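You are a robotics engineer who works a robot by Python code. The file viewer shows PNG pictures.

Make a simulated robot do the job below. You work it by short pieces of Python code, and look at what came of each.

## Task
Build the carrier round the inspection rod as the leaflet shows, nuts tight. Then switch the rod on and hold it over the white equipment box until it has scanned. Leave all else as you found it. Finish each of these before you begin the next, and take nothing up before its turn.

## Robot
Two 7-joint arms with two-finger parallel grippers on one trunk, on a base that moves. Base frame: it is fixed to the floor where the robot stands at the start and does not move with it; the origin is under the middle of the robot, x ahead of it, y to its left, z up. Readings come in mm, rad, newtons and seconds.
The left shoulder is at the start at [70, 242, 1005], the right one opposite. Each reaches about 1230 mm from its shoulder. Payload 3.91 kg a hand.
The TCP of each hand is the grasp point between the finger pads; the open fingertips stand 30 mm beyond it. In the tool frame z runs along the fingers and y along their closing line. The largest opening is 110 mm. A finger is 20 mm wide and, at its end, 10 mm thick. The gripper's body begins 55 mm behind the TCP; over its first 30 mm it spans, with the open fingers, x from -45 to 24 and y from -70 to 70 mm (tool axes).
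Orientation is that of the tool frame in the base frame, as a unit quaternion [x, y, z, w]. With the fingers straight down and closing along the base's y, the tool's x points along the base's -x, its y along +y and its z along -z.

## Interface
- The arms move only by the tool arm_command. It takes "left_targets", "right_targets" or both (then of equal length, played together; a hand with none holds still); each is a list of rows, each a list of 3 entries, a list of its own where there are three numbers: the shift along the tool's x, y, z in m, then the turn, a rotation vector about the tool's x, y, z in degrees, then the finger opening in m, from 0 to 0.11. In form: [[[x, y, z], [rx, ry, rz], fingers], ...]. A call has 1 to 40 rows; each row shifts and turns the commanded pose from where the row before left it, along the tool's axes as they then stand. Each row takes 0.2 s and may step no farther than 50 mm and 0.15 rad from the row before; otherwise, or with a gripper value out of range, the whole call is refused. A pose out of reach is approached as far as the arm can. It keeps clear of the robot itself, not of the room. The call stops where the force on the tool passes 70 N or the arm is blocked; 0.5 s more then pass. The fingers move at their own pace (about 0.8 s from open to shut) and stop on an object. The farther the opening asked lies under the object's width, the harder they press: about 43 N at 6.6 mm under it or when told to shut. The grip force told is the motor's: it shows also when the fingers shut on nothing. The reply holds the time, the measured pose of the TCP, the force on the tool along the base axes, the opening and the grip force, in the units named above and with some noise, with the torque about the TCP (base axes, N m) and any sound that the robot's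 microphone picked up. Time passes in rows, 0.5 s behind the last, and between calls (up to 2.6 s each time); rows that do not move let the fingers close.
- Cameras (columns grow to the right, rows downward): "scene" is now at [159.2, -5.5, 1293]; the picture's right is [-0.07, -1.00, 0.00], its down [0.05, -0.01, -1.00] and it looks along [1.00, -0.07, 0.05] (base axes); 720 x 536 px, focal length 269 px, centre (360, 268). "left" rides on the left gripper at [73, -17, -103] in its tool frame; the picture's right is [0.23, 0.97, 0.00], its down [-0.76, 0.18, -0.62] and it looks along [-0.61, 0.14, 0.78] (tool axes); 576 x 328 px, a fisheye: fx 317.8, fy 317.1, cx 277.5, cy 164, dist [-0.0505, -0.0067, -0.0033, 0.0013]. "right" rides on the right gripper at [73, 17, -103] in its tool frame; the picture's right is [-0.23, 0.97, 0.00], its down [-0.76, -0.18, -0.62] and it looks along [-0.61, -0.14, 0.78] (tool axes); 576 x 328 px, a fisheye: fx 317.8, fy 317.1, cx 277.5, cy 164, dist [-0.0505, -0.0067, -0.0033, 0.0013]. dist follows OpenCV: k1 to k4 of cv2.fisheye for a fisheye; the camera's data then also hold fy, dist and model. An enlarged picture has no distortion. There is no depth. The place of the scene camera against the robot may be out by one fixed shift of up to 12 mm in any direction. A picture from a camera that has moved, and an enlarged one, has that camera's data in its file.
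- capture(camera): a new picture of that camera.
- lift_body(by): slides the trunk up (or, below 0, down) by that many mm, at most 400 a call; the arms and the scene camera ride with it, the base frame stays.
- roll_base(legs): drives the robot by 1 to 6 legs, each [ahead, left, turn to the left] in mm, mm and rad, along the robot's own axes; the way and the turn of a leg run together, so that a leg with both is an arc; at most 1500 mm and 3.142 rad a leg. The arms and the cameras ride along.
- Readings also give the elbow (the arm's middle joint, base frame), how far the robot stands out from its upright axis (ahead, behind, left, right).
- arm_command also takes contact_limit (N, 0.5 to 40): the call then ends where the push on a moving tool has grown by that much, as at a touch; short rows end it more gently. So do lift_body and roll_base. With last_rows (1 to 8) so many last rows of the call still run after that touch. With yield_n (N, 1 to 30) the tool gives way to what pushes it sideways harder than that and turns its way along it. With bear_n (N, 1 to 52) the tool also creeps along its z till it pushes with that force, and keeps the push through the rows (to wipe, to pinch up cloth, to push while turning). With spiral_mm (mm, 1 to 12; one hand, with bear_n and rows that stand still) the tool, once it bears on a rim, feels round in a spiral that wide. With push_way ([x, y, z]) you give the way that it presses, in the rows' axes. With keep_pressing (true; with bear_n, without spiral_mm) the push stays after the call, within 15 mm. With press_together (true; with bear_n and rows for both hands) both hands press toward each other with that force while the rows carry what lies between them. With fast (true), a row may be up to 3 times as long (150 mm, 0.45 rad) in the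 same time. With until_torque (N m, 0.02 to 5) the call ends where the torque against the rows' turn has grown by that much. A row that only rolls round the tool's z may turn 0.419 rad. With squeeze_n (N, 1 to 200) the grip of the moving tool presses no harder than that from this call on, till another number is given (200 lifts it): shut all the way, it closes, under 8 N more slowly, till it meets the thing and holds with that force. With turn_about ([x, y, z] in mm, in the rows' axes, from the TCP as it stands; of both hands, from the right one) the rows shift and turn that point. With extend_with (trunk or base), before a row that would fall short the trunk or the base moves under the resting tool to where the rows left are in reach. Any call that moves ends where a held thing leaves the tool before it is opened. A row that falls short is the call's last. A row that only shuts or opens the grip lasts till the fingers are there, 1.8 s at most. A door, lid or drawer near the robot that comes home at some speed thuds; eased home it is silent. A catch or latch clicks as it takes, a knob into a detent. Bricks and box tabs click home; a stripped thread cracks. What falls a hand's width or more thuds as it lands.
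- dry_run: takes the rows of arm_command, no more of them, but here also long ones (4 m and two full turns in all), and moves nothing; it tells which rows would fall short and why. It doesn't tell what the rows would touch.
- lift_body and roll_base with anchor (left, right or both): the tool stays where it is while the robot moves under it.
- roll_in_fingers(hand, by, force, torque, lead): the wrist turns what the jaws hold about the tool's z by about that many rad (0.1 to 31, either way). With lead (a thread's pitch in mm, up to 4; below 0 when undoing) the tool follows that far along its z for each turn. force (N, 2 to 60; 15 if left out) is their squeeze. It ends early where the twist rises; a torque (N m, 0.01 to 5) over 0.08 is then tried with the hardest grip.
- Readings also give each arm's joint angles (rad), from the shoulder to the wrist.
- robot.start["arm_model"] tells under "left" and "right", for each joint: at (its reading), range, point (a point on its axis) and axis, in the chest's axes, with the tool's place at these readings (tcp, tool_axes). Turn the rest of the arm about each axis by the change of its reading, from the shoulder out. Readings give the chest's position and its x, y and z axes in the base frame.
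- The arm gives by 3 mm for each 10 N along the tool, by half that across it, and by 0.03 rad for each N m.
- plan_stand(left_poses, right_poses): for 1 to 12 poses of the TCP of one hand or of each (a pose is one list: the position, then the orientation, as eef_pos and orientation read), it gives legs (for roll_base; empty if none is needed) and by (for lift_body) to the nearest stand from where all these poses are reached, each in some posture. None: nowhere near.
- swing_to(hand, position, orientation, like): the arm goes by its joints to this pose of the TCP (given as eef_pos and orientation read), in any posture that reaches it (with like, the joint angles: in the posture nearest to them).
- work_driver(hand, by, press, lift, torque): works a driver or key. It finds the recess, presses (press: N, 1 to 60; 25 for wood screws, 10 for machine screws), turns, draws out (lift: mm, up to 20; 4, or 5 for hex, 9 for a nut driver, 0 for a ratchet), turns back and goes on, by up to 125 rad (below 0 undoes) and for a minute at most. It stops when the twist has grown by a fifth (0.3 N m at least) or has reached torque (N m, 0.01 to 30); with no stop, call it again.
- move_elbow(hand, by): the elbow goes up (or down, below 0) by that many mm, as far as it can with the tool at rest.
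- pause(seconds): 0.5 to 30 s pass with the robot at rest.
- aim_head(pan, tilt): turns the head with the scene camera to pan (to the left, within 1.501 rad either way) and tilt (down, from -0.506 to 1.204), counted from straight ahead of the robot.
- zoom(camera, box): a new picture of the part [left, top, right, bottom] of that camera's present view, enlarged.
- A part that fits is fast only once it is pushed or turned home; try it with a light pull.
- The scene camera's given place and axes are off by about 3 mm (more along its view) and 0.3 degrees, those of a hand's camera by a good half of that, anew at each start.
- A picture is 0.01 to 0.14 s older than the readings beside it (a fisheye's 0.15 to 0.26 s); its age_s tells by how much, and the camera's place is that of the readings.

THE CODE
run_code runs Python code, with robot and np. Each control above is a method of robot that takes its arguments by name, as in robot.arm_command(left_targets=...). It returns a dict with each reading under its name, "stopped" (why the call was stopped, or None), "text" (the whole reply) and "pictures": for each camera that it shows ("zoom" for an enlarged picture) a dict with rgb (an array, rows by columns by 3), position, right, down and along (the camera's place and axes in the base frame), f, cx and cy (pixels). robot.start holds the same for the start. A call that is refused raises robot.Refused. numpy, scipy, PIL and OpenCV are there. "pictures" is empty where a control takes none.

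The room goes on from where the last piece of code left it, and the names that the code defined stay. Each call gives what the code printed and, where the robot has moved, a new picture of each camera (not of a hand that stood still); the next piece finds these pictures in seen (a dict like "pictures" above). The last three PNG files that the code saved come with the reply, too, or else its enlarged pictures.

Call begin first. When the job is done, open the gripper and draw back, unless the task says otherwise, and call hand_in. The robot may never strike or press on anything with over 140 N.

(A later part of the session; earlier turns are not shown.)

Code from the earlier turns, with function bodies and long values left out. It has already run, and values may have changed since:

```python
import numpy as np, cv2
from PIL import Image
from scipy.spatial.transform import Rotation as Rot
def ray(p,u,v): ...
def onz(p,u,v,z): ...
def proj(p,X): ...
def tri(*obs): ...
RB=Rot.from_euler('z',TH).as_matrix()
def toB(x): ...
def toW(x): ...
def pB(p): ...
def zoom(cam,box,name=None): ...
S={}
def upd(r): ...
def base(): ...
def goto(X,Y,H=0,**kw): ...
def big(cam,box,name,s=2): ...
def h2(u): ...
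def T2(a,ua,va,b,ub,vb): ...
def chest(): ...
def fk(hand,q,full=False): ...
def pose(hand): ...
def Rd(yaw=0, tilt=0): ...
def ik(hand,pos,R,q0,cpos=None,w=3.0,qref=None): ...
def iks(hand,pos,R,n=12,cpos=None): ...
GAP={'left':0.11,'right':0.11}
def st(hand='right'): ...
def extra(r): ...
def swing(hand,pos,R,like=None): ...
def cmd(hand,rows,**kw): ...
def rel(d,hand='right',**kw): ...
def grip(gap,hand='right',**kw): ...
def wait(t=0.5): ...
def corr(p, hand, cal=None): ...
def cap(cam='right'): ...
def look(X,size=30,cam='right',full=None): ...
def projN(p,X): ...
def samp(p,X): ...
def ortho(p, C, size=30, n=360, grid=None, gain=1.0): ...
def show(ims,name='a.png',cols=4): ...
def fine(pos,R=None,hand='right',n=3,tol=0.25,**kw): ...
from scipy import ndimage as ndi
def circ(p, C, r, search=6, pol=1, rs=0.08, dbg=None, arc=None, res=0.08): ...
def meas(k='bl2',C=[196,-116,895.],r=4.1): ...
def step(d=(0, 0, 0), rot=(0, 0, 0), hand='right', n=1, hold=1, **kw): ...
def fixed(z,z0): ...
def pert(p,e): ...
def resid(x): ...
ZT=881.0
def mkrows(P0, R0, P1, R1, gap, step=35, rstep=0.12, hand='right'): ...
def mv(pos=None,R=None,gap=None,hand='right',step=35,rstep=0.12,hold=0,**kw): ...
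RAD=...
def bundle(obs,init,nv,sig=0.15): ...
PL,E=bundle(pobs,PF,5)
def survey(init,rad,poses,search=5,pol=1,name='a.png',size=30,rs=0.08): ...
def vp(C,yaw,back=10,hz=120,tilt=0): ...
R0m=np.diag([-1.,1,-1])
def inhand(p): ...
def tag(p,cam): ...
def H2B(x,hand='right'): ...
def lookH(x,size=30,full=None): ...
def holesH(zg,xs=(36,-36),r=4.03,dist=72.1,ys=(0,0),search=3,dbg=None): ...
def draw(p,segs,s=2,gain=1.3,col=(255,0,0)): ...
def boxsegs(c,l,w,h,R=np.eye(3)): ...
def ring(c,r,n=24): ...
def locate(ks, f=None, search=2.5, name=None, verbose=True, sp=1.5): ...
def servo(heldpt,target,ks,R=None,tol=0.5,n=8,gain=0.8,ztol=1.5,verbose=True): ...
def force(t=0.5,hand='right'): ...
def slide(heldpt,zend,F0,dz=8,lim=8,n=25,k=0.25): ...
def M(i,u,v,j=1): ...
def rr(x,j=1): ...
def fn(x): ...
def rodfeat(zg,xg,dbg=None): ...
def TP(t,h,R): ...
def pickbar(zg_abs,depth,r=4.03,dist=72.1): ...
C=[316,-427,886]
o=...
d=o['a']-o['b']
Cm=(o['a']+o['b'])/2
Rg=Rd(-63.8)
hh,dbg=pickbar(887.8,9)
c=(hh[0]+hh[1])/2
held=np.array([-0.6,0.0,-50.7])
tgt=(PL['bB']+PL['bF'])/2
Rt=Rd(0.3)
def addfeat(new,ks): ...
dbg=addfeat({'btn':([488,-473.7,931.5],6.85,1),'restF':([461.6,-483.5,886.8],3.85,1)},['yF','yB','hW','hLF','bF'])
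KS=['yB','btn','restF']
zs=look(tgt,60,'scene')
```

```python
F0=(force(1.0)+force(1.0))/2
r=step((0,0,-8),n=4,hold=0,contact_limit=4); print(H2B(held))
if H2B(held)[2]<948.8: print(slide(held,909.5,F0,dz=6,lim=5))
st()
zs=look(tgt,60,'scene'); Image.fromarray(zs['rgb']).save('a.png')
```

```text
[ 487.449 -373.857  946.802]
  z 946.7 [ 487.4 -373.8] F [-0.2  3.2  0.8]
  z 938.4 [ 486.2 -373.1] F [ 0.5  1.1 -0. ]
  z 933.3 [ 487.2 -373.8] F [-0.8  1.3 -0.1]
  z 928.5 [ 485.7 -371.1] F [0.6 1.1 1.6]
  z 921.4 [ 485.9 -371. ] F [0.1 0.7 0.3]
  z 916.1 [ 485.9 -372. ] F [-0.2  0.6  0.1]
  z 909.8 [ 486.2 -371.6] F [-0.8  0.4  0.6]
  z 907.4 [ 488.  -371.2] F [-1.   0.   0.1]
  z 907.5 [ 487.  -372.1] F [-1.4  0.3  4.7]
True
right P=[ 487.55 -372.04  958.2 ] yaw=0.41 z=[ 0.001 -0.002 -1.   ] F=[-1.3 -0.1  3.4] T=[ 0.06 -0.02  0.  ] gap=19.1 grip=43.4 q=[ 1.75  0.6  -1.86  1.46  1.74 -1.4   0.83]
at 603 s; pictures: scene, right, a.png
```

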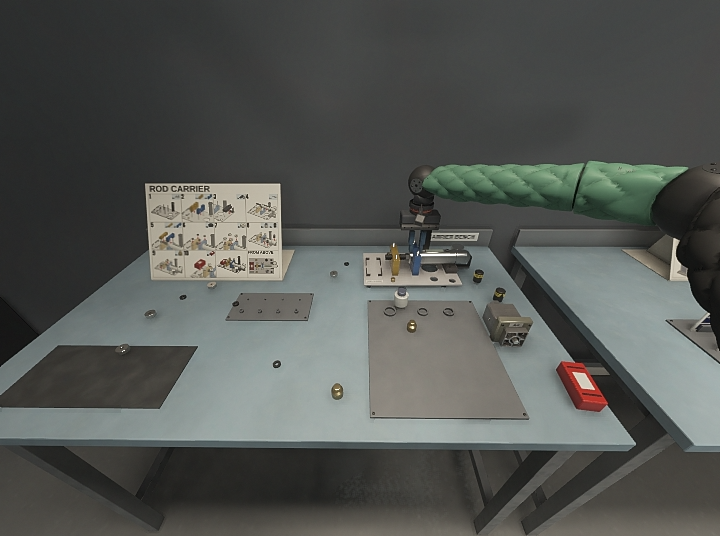

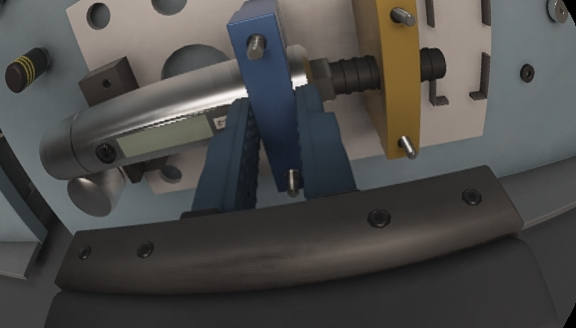

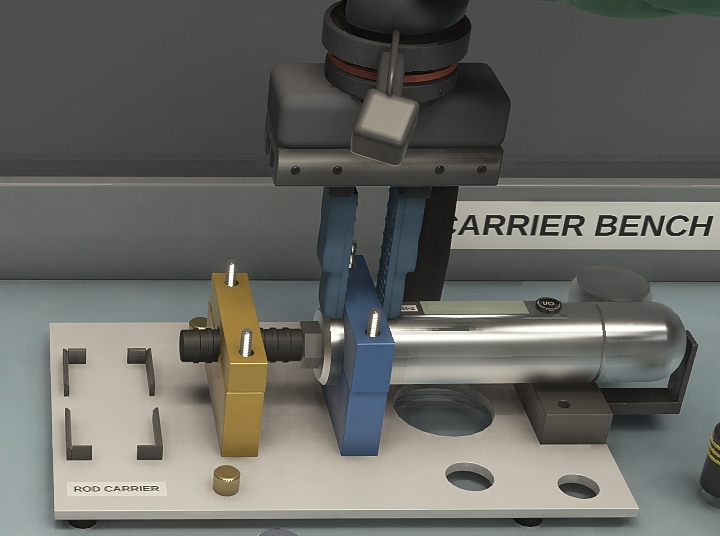

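```python
grip(30); mv([None,None,1050],step=15); grip(70)
mv([480,-200,1050],Rd(0))
C=[519,-149,855.5]
o=survey({'w':C},9.0,[vp(C,0,25,110),vp(C,-70,20,110),vp(C,80,20,110)],search=6,rs=0.12,name='b.png')
ims=[ortho(z,o['w'],30,400,grid=2,gain=2.0) for k,i,z,uv in survey.obs]
zn=look([449,-112,860],40); zs=look([490,-130,860],60,'scene')
show(ims); show([zs['rgb'],zn['rgb']],'c.png')
```

```text
0 w [ 525.08 -147.84  855.5 ] 8.99 0.014 
1 w [ 524.95 -148.04  855.5 ] 9.72 0.135 DROP
2 w [ 524.71 -148.39  855.5 ] 9.75 0.159 DROP
rms 0.0001858282281994408
w [ 524.23 -147.74  857.15]
at 620 s; pictures: scene, right, b.png, a.png, c.png
```

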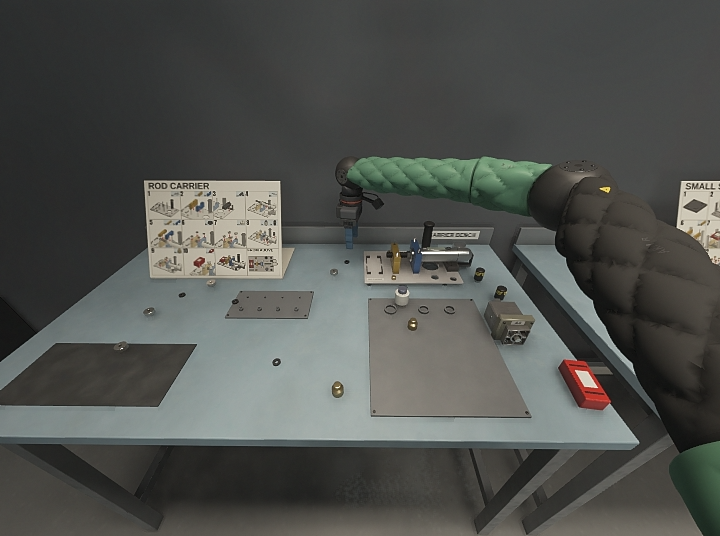

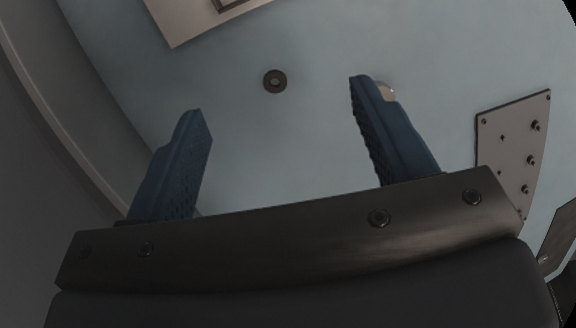

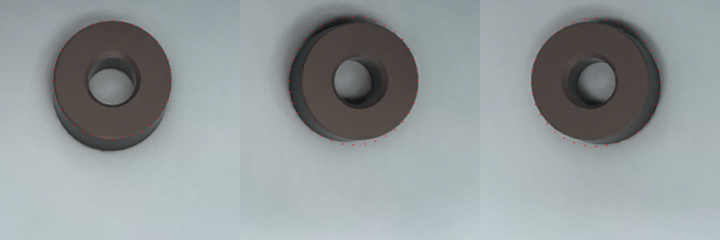

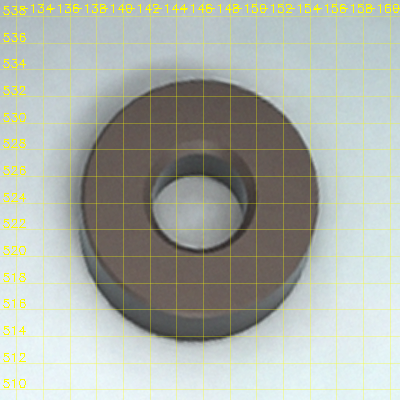

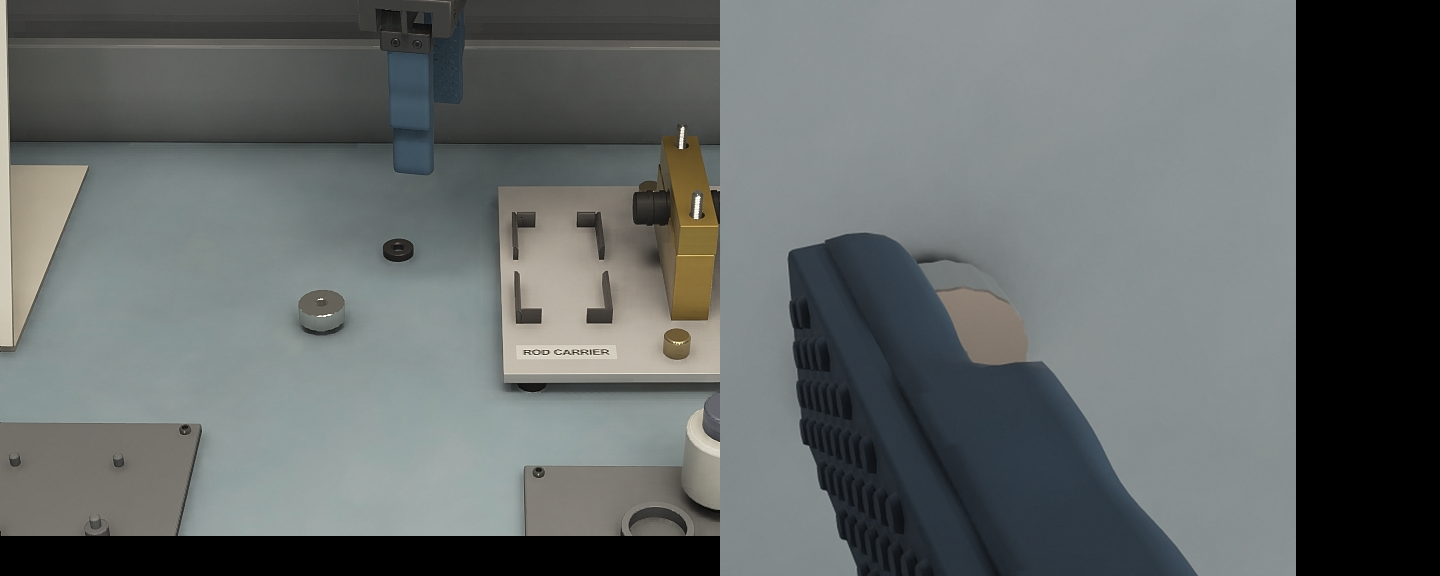

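```python
def circfix(p,C,r,arcs,search=3,pol=1,dbg=None,res=0.06):
    # fixed radius, chosen arcs (deg from +X towards +Y)
    size=2*(r*1.15+search)+2; n=min(int(size/res),700); res=size/n
    im=ortho(p,C,size,n); g=np.log(im.astype(float).mean(2)+15); g=ndi.gaussian_filter(g,max(1,0.1/res)); gy,gx=np.gradient(g)
    a=np.radians(np.concatenate([np.arange(a0,a1+0.1,3) for a0,a1 in arcs])); dx,dy=-np.sin(a),-np.cos(a); m=(n-1)/2; rr=r/res
    def sc(sx,sy):
        xx,yy=np.broadcast_arrays(m+sx[None,:,None]+rr*dx,m+sy[:,None,None]+rr*dy)
        v=ndi.map_coordinates(gx,[yy,xx],order=1)*dx+ndi.map_coordinates(gy,[yy,xx],order=1)*dy
        v=np.abs(v) if pol==0 else v*pol
        s=(np.sign(v)*np.sqrt(np.abs(v))).mean(2); i,j=np.unravel_index(s.argmax(),s.shape); return sx[j],sy[i],s[i,j]/np.sqrt(res)
    s=np.arange(-search,search+1e-6,0.15)/res; x,y,_=sc(s,s); s=np.arange(-0.2,0.21,0.03)/res; x,y,q=sc(x+s,y+s)
    X=np.array([C[0]-y*res,C[1]-x*res,C[2]])
    if dbg is not None:
        im=np.clip(im*(220/max(np.percentile(im,98),1)),0,255).astype(np.uint8); im=cv2.resize(im,(300,300),interpolation=cv2.INTER_AREA); k=300/n
        for u,v in zip(m+x+rr*dx[::2],m+y+rr*dy[::2]): cv2.circle(im,(int(round(u*k)),int(round(v*k))),1,(255,0,0),-1)
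        cv2.circle(im,(int(round((m+x)*k)),int(round((m+y)*k))),2,(0,255,0),-1); dbg.append(im)
    return X,q
def B2H(X):
    P,R=pose('right'); return R0m@R.T@(np.array(X,float)-P)
def seeH(X,r,arcs,search,pol=1,dbg=None):
    h=B2H(X); return circfix(lookH(h,max(30,3.2*r)),h,r,arcs,search,pol,dbg)
def center(X,r,arcs,ztcp,tol=0.6,n=5,search=4,pol=1,dbg=None,aim=(0,0),R=None):
    X=np.array(X,float)
    for i in range(n):
        wait(0.5); h,q=seeH(X,r,arcs,search,pol,dbg); X[:2]=H2B(h)[:2]; P,Rm=pose('right')
        d=Rm@R0m@np.array([h[0]-aim[0],h[1]-aim[1],0]); d[2]=ztcp-P[2]
        print('  seen',h.round(2),round(q,2))
        if np.hypot(*d[:2])<tol and abs(d[2])<2.0: break
        rot=np.zeros(3) if R is None else np.degrees(Rot.from_matrix(R@Rm.T).as_rotvec()); rot[np.abs(rot)<0.35]=0
        if i<n-1: step(d*[0.85,0.85,1],rot,n=int(np.linalg.norm(d)//10+1)); search=3
    return X,h
WA=[(-75,75)]
W=np.array([524.8,-147.9,855.8]); Rg=Rd(0); dbg=[]
mv(W+[0,0,100],Rg,gap=30); mv(W+[0,0,55],Rg)
W,h=center(W,9,WA,ZT+9,dbg=dbg,R=Rg); st()
show(dbg,cols=5)
```

```text
seen [ -2.65   1.91 -52.89] 1.36
  seen [  0.83   0.86 -35.31] 1.3
  seen [  0.41  -0.25 -33.69] 1.31
right P=[ 523.59 -148.09  889.5 ] yaw=-0.00 z=[-0.004 -0.005 -1.   ] F=[ 0.5 -0.2  0.2] T=[-0.06 -0.    0.  ] gap=30.0 grip=0.0 q=[ 1.64  0.21 -1.84  1.16  1.74 -1.36  0.92]
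at 627 s; pictures: scene, right, a.png
```

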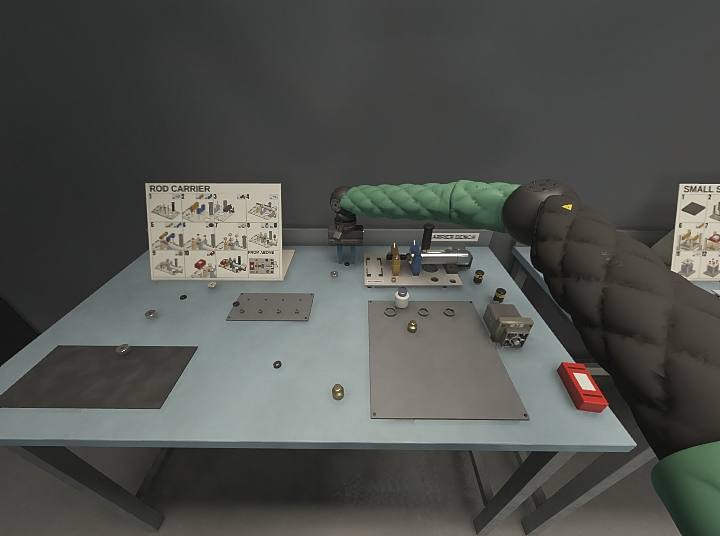

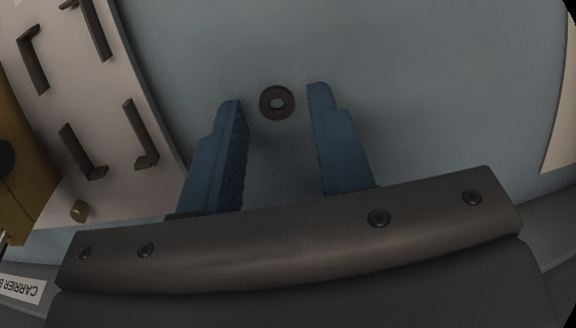

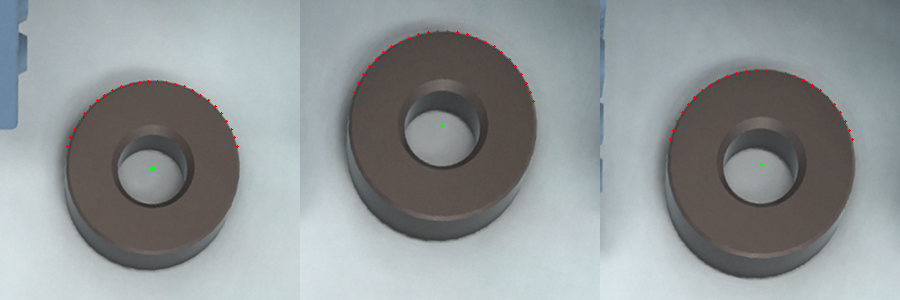

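```python
def pinch(sq=20,down=13,lift=1000):
    r=step((0,0,-down),n=down,hold=0,contact_limit=2.5); st(); zt=pose('right')[0][2]
    grip(0,squeeze_n=sq); wait(0.5); st()
    step((0,0,6),n=3); mv([None,None,lift],step=25); wait(0.5); st(); return zt
zt=pinch()
dbg=[]; h=np.array([0,0,-25.6]); z=lookH(h,35); hw,q=circfix(z,h,9,[(-60,25)],dbg=dbg); print(hw,q)
show([np.clip(z['rgb']*1.6,0,255).astype(np.uint8),dbg[0]])
```

```text
>> stopped in row 13 (right hand): the force on the tool changed by as much as was asked; the commanded pose now lies on the row's line, as far along as the tool got
right P=[ 522.83 -148.2   880.5 ] yaw=0.25 z=[-0.006 -0.002 -1.   ] F=[-0.4 -0.1 -0.2] T=[ 0.02 -0.03  0.02] gap=30.0 grip=0.0 q=[ 1.63  0.21 -1.84  1.16  1.73 -1.36  0.92]
right P=[ 522.82 -147.88  880.8 ] yaw=0.16 z=[-0.003 -0.002 -1.   ] F=[-0.2  0.3 -0.2] T=[ 0.04 -0.01  0.02] gap=16.0 grip=16.7 q=[ 1.63  0.21 -1.84  1.16  1.73 -1.36  0.92]
right P=[ 520.91 -148.4   998.1 ] yaw=0.16 z=[-0.003 -0.002 -1.   ] F=[ 0.   0.  -0.4] T=[-0.   -0.04  0.02] gap=16.0 grip=16.5 q=[ 1.73  0.23 -1.78  1.18  1.78 -1.47  0.93]
[  2.54  -0.25 -25.6 ] 1.6503614920415859
at 636 s; pictures: scene, right, a.png
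```

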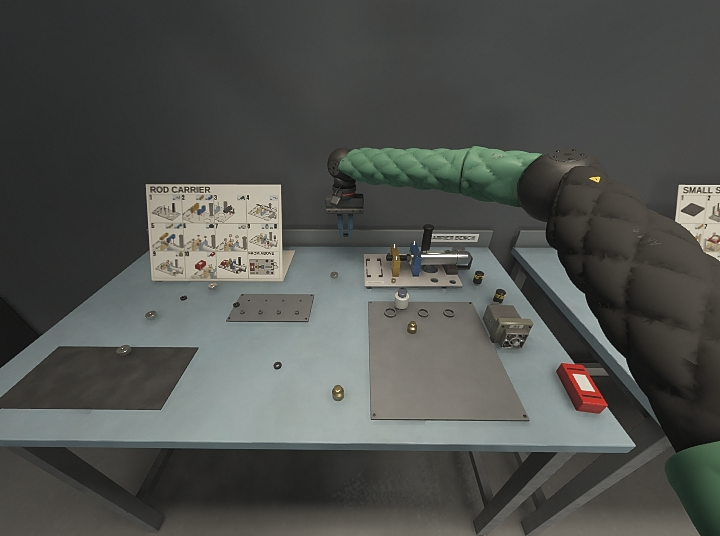

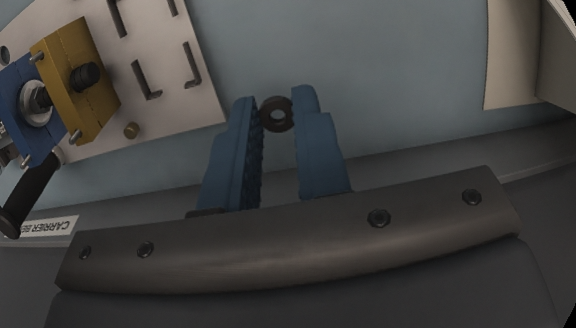

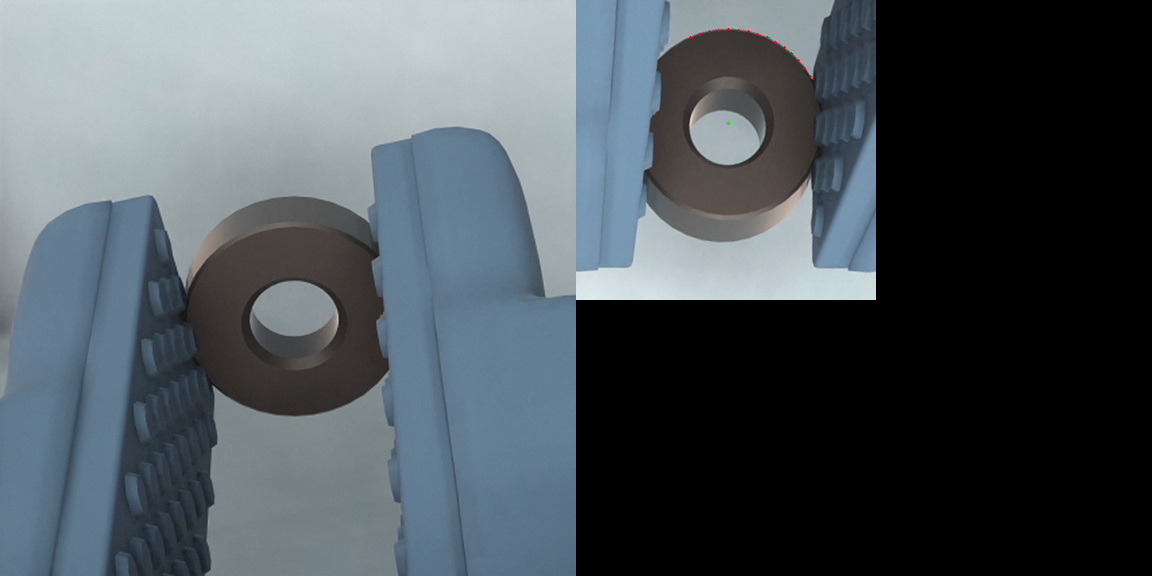

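```python
held=np.array([2.3,-0.2,-29.5]); k='yB'; tgt=PL[k]; Rt=Rd(0)
mv(TP(tgt+[0,0,40],held,Rt),Rt); mv(TP(tgt+[0,0,24],held,Rt),Rt); wait(0.5)
locate(['yB','bB','brB','btn','hLB'],name='b.png')
ok=servo(held,tgt+[0,0,2],['bB','brB','btn','hLB'],Rt); st()
z=lookH([0,0,-28],35); zs=look(tgt,60,'scene'); show([np.clip(z['rgb']*1.6,0,255).astype(np.uint8),zs['rgb']])
```

```text
yB [-1.57 -0.96] 2.13 0.07 
bB [-1.61 -0.85] 2.02 0.036 
brB [-0.69 -1.92] 5.29 0.317 DROP
btn [-1.79 -2.74] 6.31 0.089 DROP
hLB [-1.49  0.  ] 10.56 0.048 
e [ 1.26  1.13  0.7  -1.39 -0.07 -1.44] n 3
err [  0.29  -1.64 -23.53] rot [-0.36  0.22 -0.06] e [0.66 2.49 0.68]
err [-0.8  -0.07 -5.44] rot [ 0.22  0.11 -0.12] e [0.09 1.78 0.69]
err [-0.3   0.78 -1.08] rot [ 0.22  0.21 -0.07] e [0.55 1.59 1.13]
err [-0.15  0.45 -0.04] rot [ 0.21  0.19 -0.07] e [0.04 2.43 0.39]
right P=[ 520.34 -308.91  970.3 ] yaw=0.16 z=[ 0.003 -0.    -1.   ] F=[ 0.1 -0.9  0.3] T=[-0.01 -0.01 -0.02] gap=16.0 grip=16.9 q=[ 1.73  0.47 -1.82  1.33  1.74 -1.43  0.84]
at 643 s; pictures: scene, right, b.png, a.png
```

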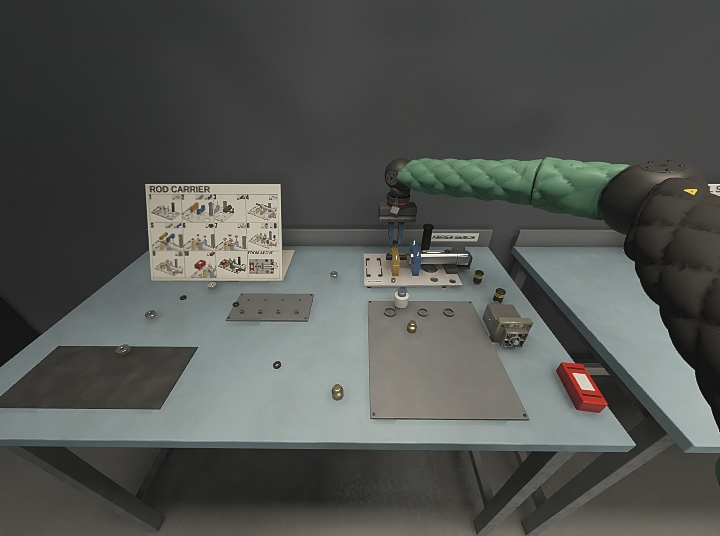

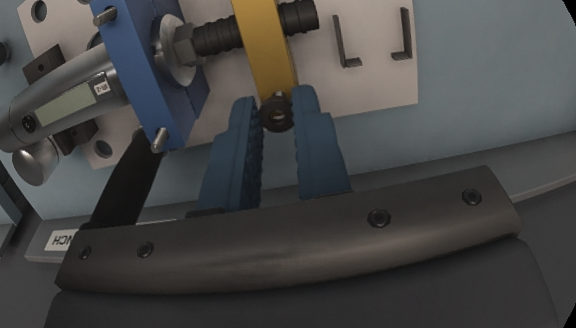

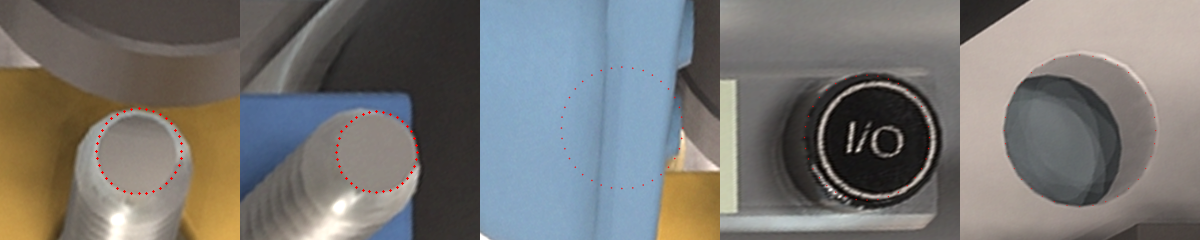

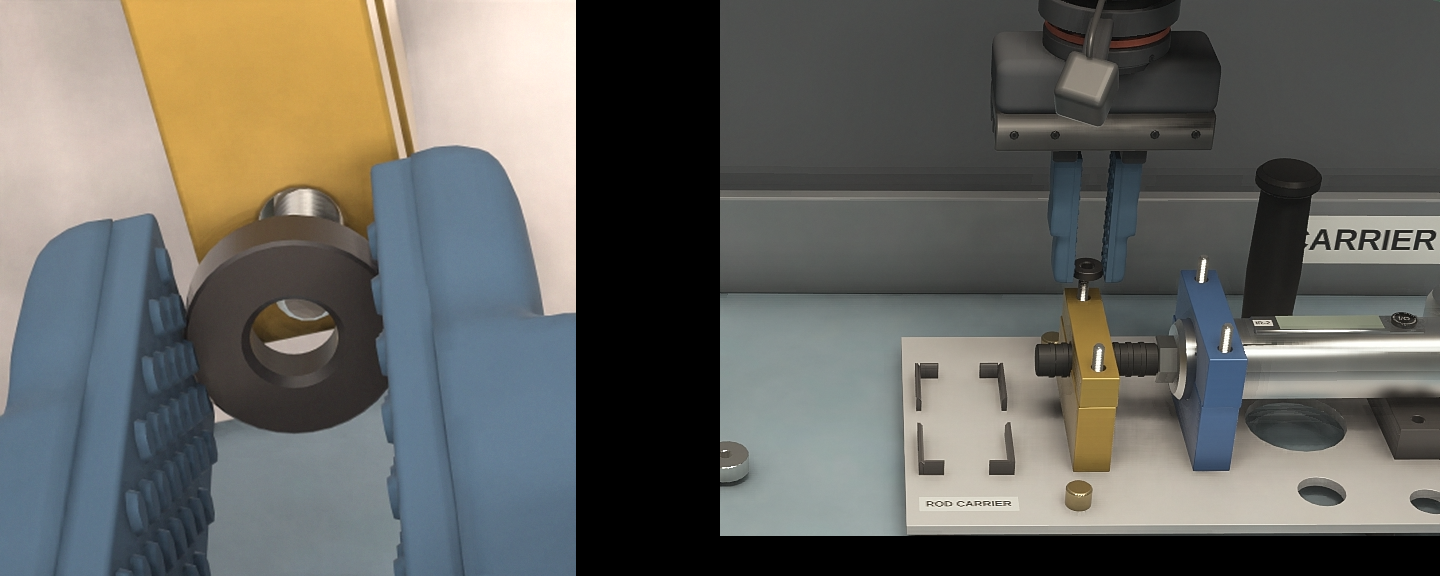

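```python
def lower(total,lim=2.5,chunk=None):
    r=upd(robot.arm_command(right_targets=[[[float(x) for x in pose('right')[1].T@np.array([0,0,-1.5/1000])],[0,0,0],GAP['right']]]*int(round(total/1.5)),contact_limit=lim))
    print('  low',H2B(held).round(2),bool(r['stopped']),(RB.T@S['right_ft_force']).round(1)); return r
step((0,0.4,0)); r=lower(6)
if H2B(held)[2]<tgt[2]-1.5: lower(13)
wait(0.5); st()
z=lookH([0,0,-28],35); zs=look(tgt,60,'scene'); show([np.clip(z['rgb']*1.6,0,255).astype(np.uint8),zs['rgb']])
```

```text
low [ 522.03 -308.61  935.61] True [-0.3  1.3 -0.6]
  low [ 521.64 -308.67  935.81] True [-0.2  2.6  1.4]
right P=[ 519.21 -308.5   965.4 ] yaw=0.16 z=[ 0.004  0.001 -1.   ] F=[ 0.1  3.5 -1. ] T=[ 0.08 -0.01 -0.02] gap=16.0 grip=16.3 q=[ 1.72  0.47 -1.81  1.33  1.74 -1.43  0.84]
at 647 s; pictures: scene, right, a.png
```

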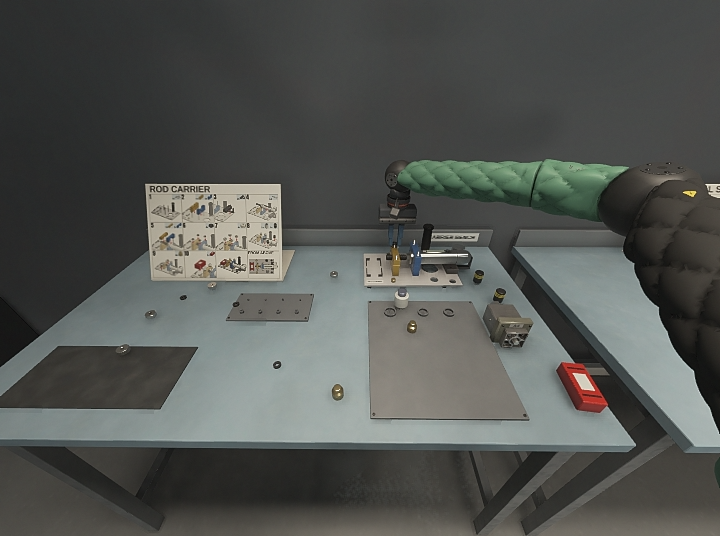

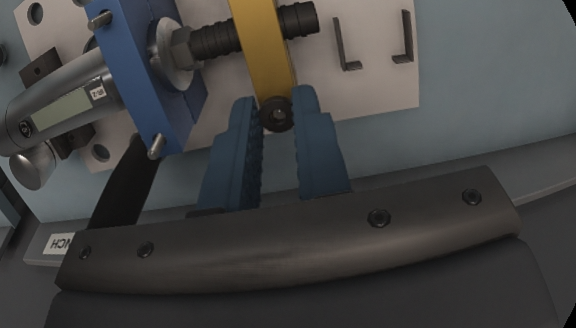

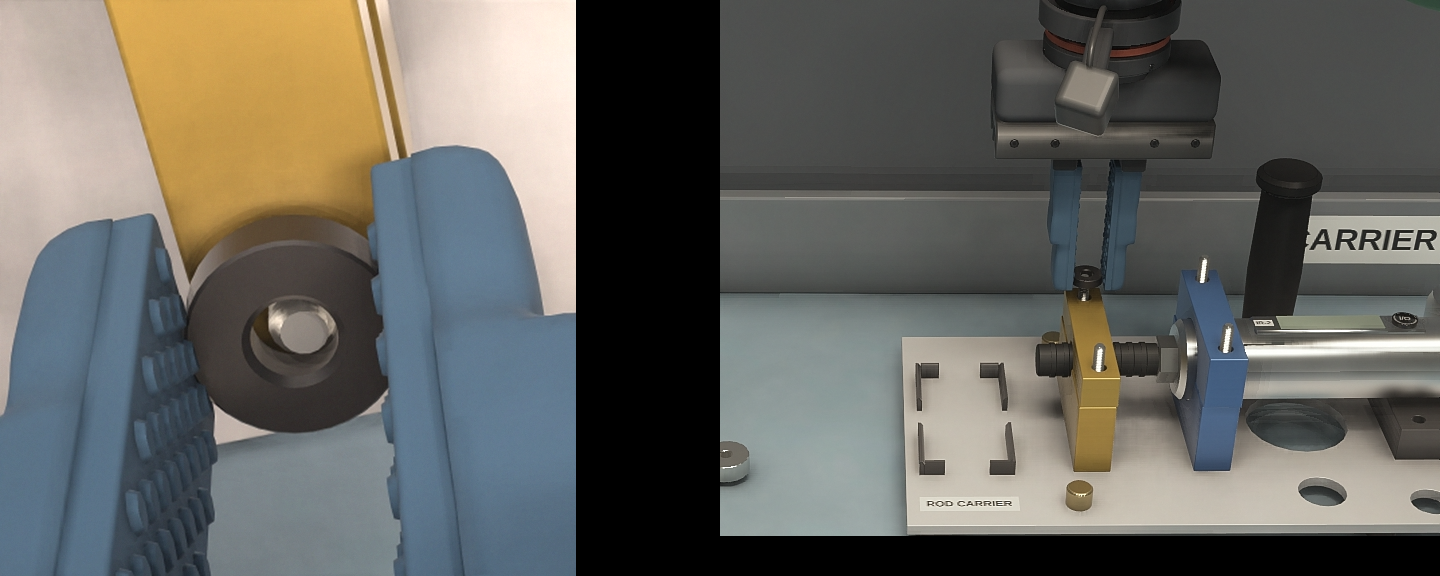

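```python
F0=np.array([0,-0.2,-0.2])
print(slide(held,926,F0,dz=5,lim=4,n=8)); st()
z=lookH([0,0,-28],35)
grip(28); step((0,0,25),n=3); wait(0.5)
zs=look(tgt,60,'scene'); z2=look(tgt,35); show([np.clip(z['rgb']*1.6,0,255).astype(np.uint8),z2['rgb'],zs['rgb']])
```

```text
z 935.9 [ 521.6 -308.7] F [ 0.9  3.  -0.5]
  z 931.4 [ 522.5 -308.9] F [-0.4 -0.2  0.8]
  z 926.5 [ 521.9 -308.4] F [0.4 3.4 0.8]
  z 924.5 [ 521.9 -308.7] F [-1.6 -0.2  3.6]
True
right P=[ 519.53 -308.48  954.  ] yaw=0.16 z=[ 0.003 -0.    -1.   ] F=[-1.6 -0.4  3.4] T=[-0.01  0.04 -0.01] gap=16.0 grip=16.9 q=[ 1.71  0.47 -1.81  1.33  1.72 -1.42  0.84]
at 656 s; pictures: scene, right
```

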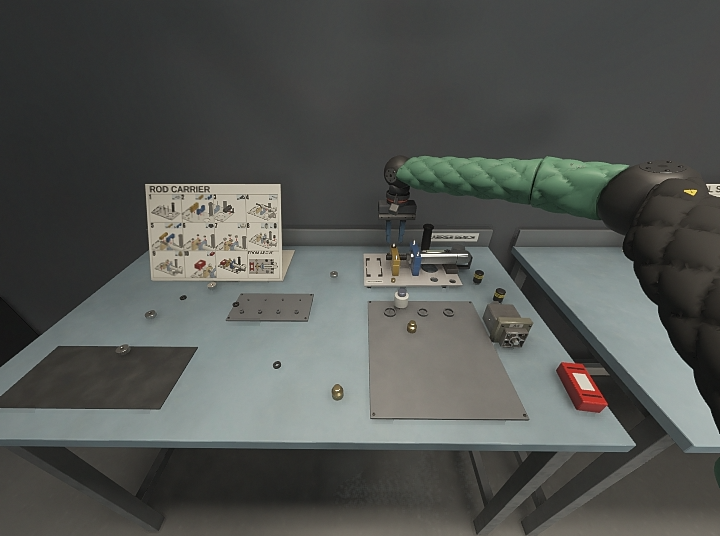

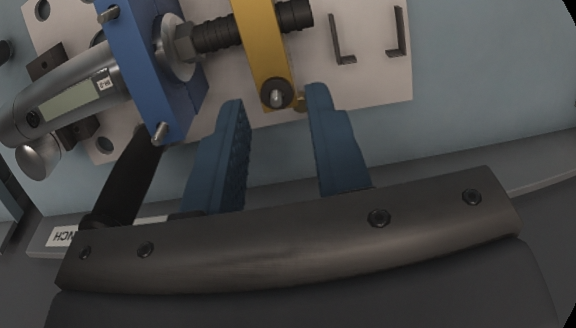

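```python
mv([None,None,1040],step=25); mv([300,-300,1080],Rd(0))
goto(-420,0)
wait(0.5); zs=look([330,200,860],420,'scene'); Image.fromarray(cv2.resize(zs['rgb'],None,fx=2,fy=2,interpolation=cv2.INTER_CUBIC)).save('b.png')
mv([220,260,1130],Rd(0),gap=110); wait(0.6); st(); f=cap()
Image.fromarray(ortho(f,[350,240,860],340,900,grid=20,gain=1.3)).save('a.png')
```

```text
base [-415.393   -1.585   -0.007]
right P=[ 219.44  260.24 1127.6 ] yaw=-0.16 z=[-0.003  0.    -1.   ] F=[-0.3 -0.6 -0.4] T=[-0.04  0.01 -0.03] gap=109.7 grip=0.0 q=[ 1.93  0.06 -1.64  1.64  1.92 -1.5   1.55]
at 665 s; pictures: scene, right, left, b.png, a.png
```

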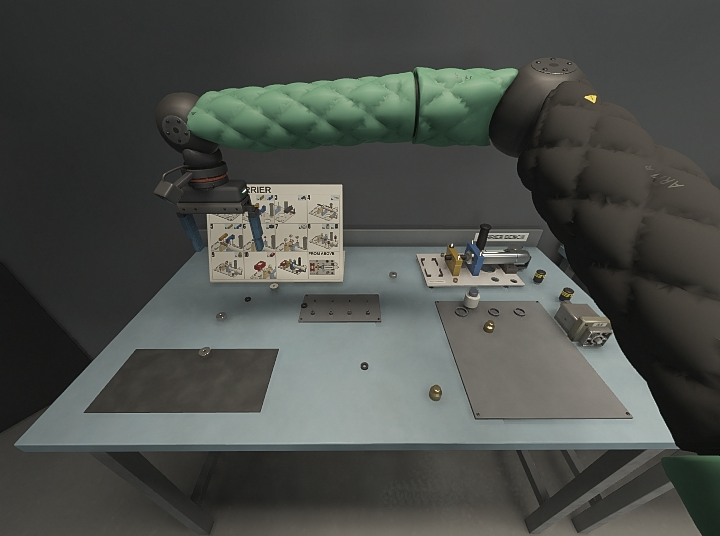

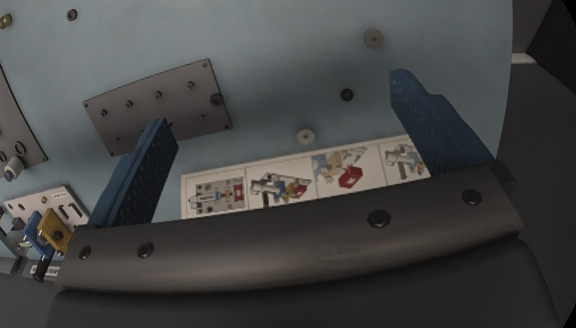

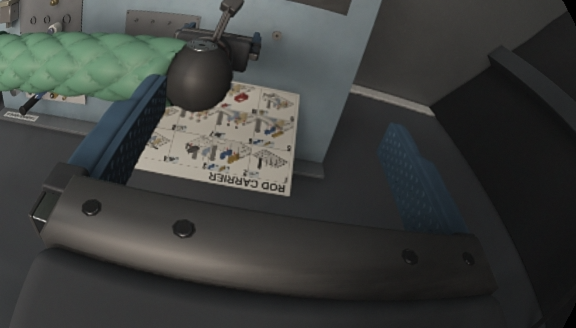

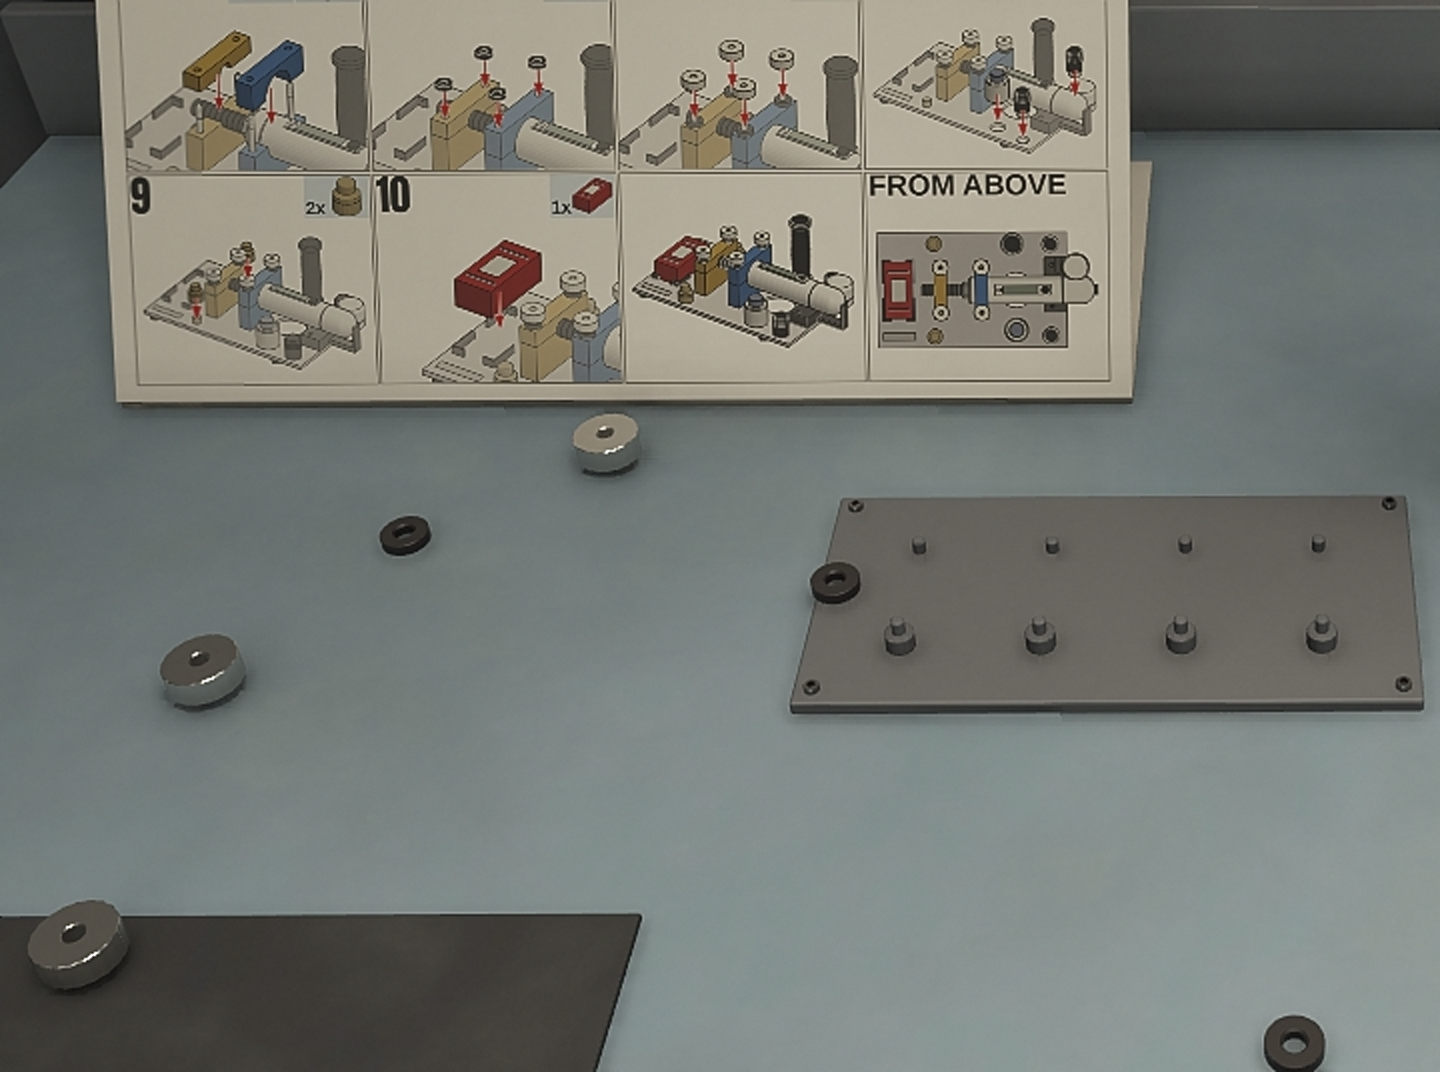

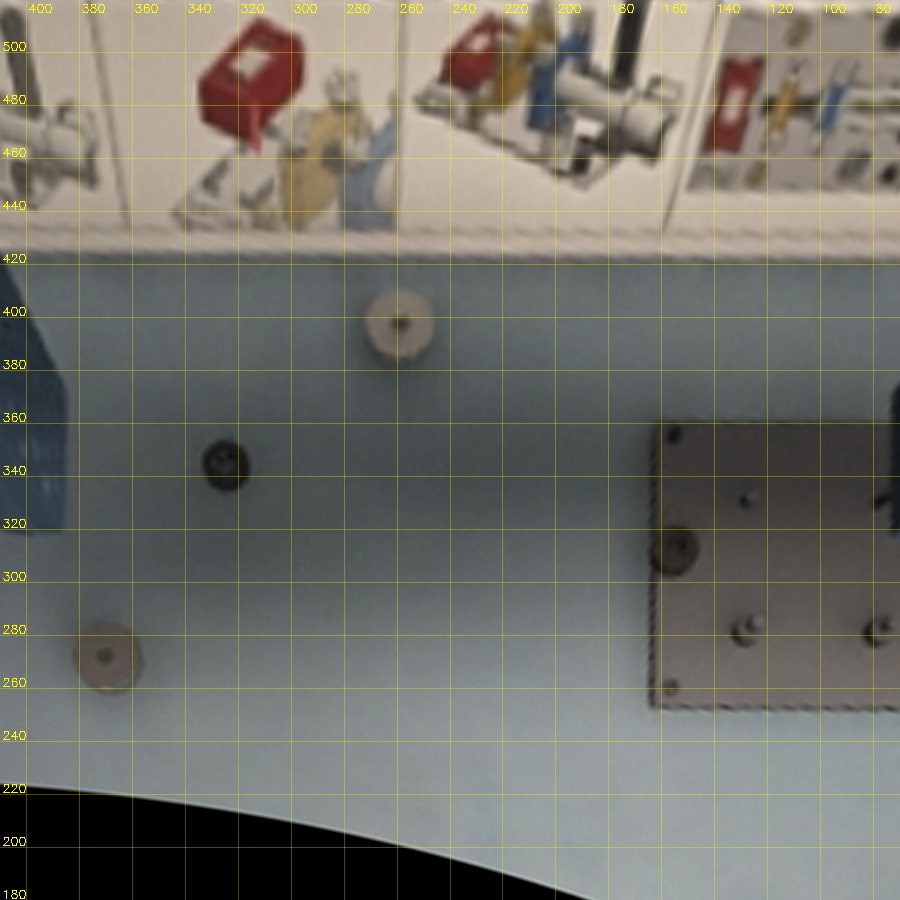

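```python
def getwasher(W,yaw=0,dz=0,search=7):
    global held
    W=np.array(W,float); Rg=Rd(yaw); dbg=[]
    mv([W[0],W[1],1020],Rg,gap=30); mv(W+[0,0,58],Rg)
    W,h=center(W,9,WA,ZT+dz+9,dbg=dbg,R=Rg,search=search,tol=0.8)
    if np.hypot(*h[:2])>1.6: show(dbg,cols=4); print('not centred'); return False
    zt=pinch(lift=1040)
    h=np.array([0,0,-25.2]); z=lookH(h,35); d2=[]; hw,q=circfix(z,h,9,[(-60,25)],dbg=d2,search=4); print('held',hw,q)
    held=np.array([hw[0],hw[1],-29.5]); show([dbg[-1],d2[0],cv2.resize(np.clip(z['rgb']*1.6,0,255).astype(np.uint8),(300,300))],'b.png')
    return 14<S['right_finger_gap']<18.5
def overstud(k,ks,via=(380,-250,1050),Rt=Rd(0)):
    global tgt
    tgt=PL[k]
    if via is not None: mv(via,Rt)
    mv(TP(tgt+[0,0,70],held,Rt),Rt); mv(TP(tgt+[0,0,26],held,Rt),Rt,step=20); wait(0.5)
    locate(ks+[k],name='c.png')
    ok=servo(held,tgt+[0,0,2],ks,Rt); st()
    z=lookH([0,0,-28],35); zs=look(tgt,60,'scene'); show([np.clip(z['rgb']*1.6,0,255).astype(np.uint8),zs['rgb']]); return ok
if getwasher([347,326,855.8]):
    overstud('yF',['bF','bB','hW','hLF','btn'])
```

```text
seen [  3.7    0.75 -56.19] 1.0
  seen [ -1.06   0.51 -35.  ] 0.73
  seen [ -0.49  -0.27 -34.01] 0.65
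  >> stopped in row 13 (right hand): the force on the tool changed by as much as was asked; the commanded pose now lies on the row's line, as far along as the tool got
right P=[348.82 328.15 879.3 ] yaw=-0.16 z=[-0.003  0.    -1.   ] F=[ 0.2 -0.1  0.2] T=[-0.05  0.02 -0.03] gap=30.4 grip=0.0 q=[ 1.64 -0.13 -1.82  1.23  1.72 -1.34  1.33]
right P=[348.41 328.16 880.5 ] yaw=-0.16 z=[-0.002 -0.001 -1.   ] F=[-0.7  0.3  1.7] T=[ 0.08 -0.02  0.03] gap=16.2 grip=16.8 q=[ 1.64 -0.13 -1.82  1.23  1.72 -1.34  1.33]
right P=[ 347.28  327.43 1039.9 ] yaw=-0.00 z=[-0.    -0.003 -1.   ] F=[-0.1 -0.2 -0.9] T=[-0.01 -0.02  0.  ] gap=16.2 grip=16.8 q=[ 1.79 -0.11 -1.7   1.23  1.82 -1.49  1.32]
held [ -0.06  -0.18 -25.2 ] 2.053920846945305
bF [ 0.2  -2.57] 2.0 0.027 
bB [2.19 2.56] 1.99 0.275 DROP
hW [ 0.06 -2.56] 12.68 0.037 
hLF [-0.04 -2.72] 10.66 0.047 
btn [-2.08 -2.09] 6.82 0.235 DROP
yF [ 0.56 -2.45] 2.15 0.059 
e [-0.25  2.38 -0.41  0.16  0.01  2.12] n 4
err [  1.18  -0.07 -26.21] rot [ 0.25 -0.12  0.02] e [-0.07  2.21 -0.5 ]
err [-1.47  0.34 -4.32] rot [ 0.26 -0.13  0.04] e [-0.04  0.54  0.31]
err [ 0.21 -0.6  -1.17] rot [ 0.28 -0.12  0.04] e [0.07 0.8  0.26]
err [-0.09 -0.51 -0.32] rot [ 0.3  -0.11  0.07] e [0.26 0.75 0.11]
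err [ 1.11 -0.59 -0.03] rot [-0.22 -0.16  0.01] e [ 0.63  1.28 -0.68]
err [-0.96 -0.06 -0.75] rot [-0.21 -0.16  0.02] e [0.78 0.97 0.04]
err [  1.9   -8.69 -14.6 ] rot [-0.21 -0.18 -0.08] e [-1.64 10.41 13.  ]
err [-1.53  1.1   5.33] rot [-0.83 -0.29 -0.26] e [ 0.43  1.2  -0.73]
right P=[ 451.71 -309.12  965.9 ] yaw=0.25 z=[-0.005  0.013 -1.   ] F=[-4.4  9.5  9.1] T=[0.3  0.14 0.  ] gap=16.2 grip=16.8 q=[ 1.74  0.81 -1.8   1.56  1.7  -1.45  0.72]
at 696 s; pictures: scene, right, b.png, c.png, a.png
```

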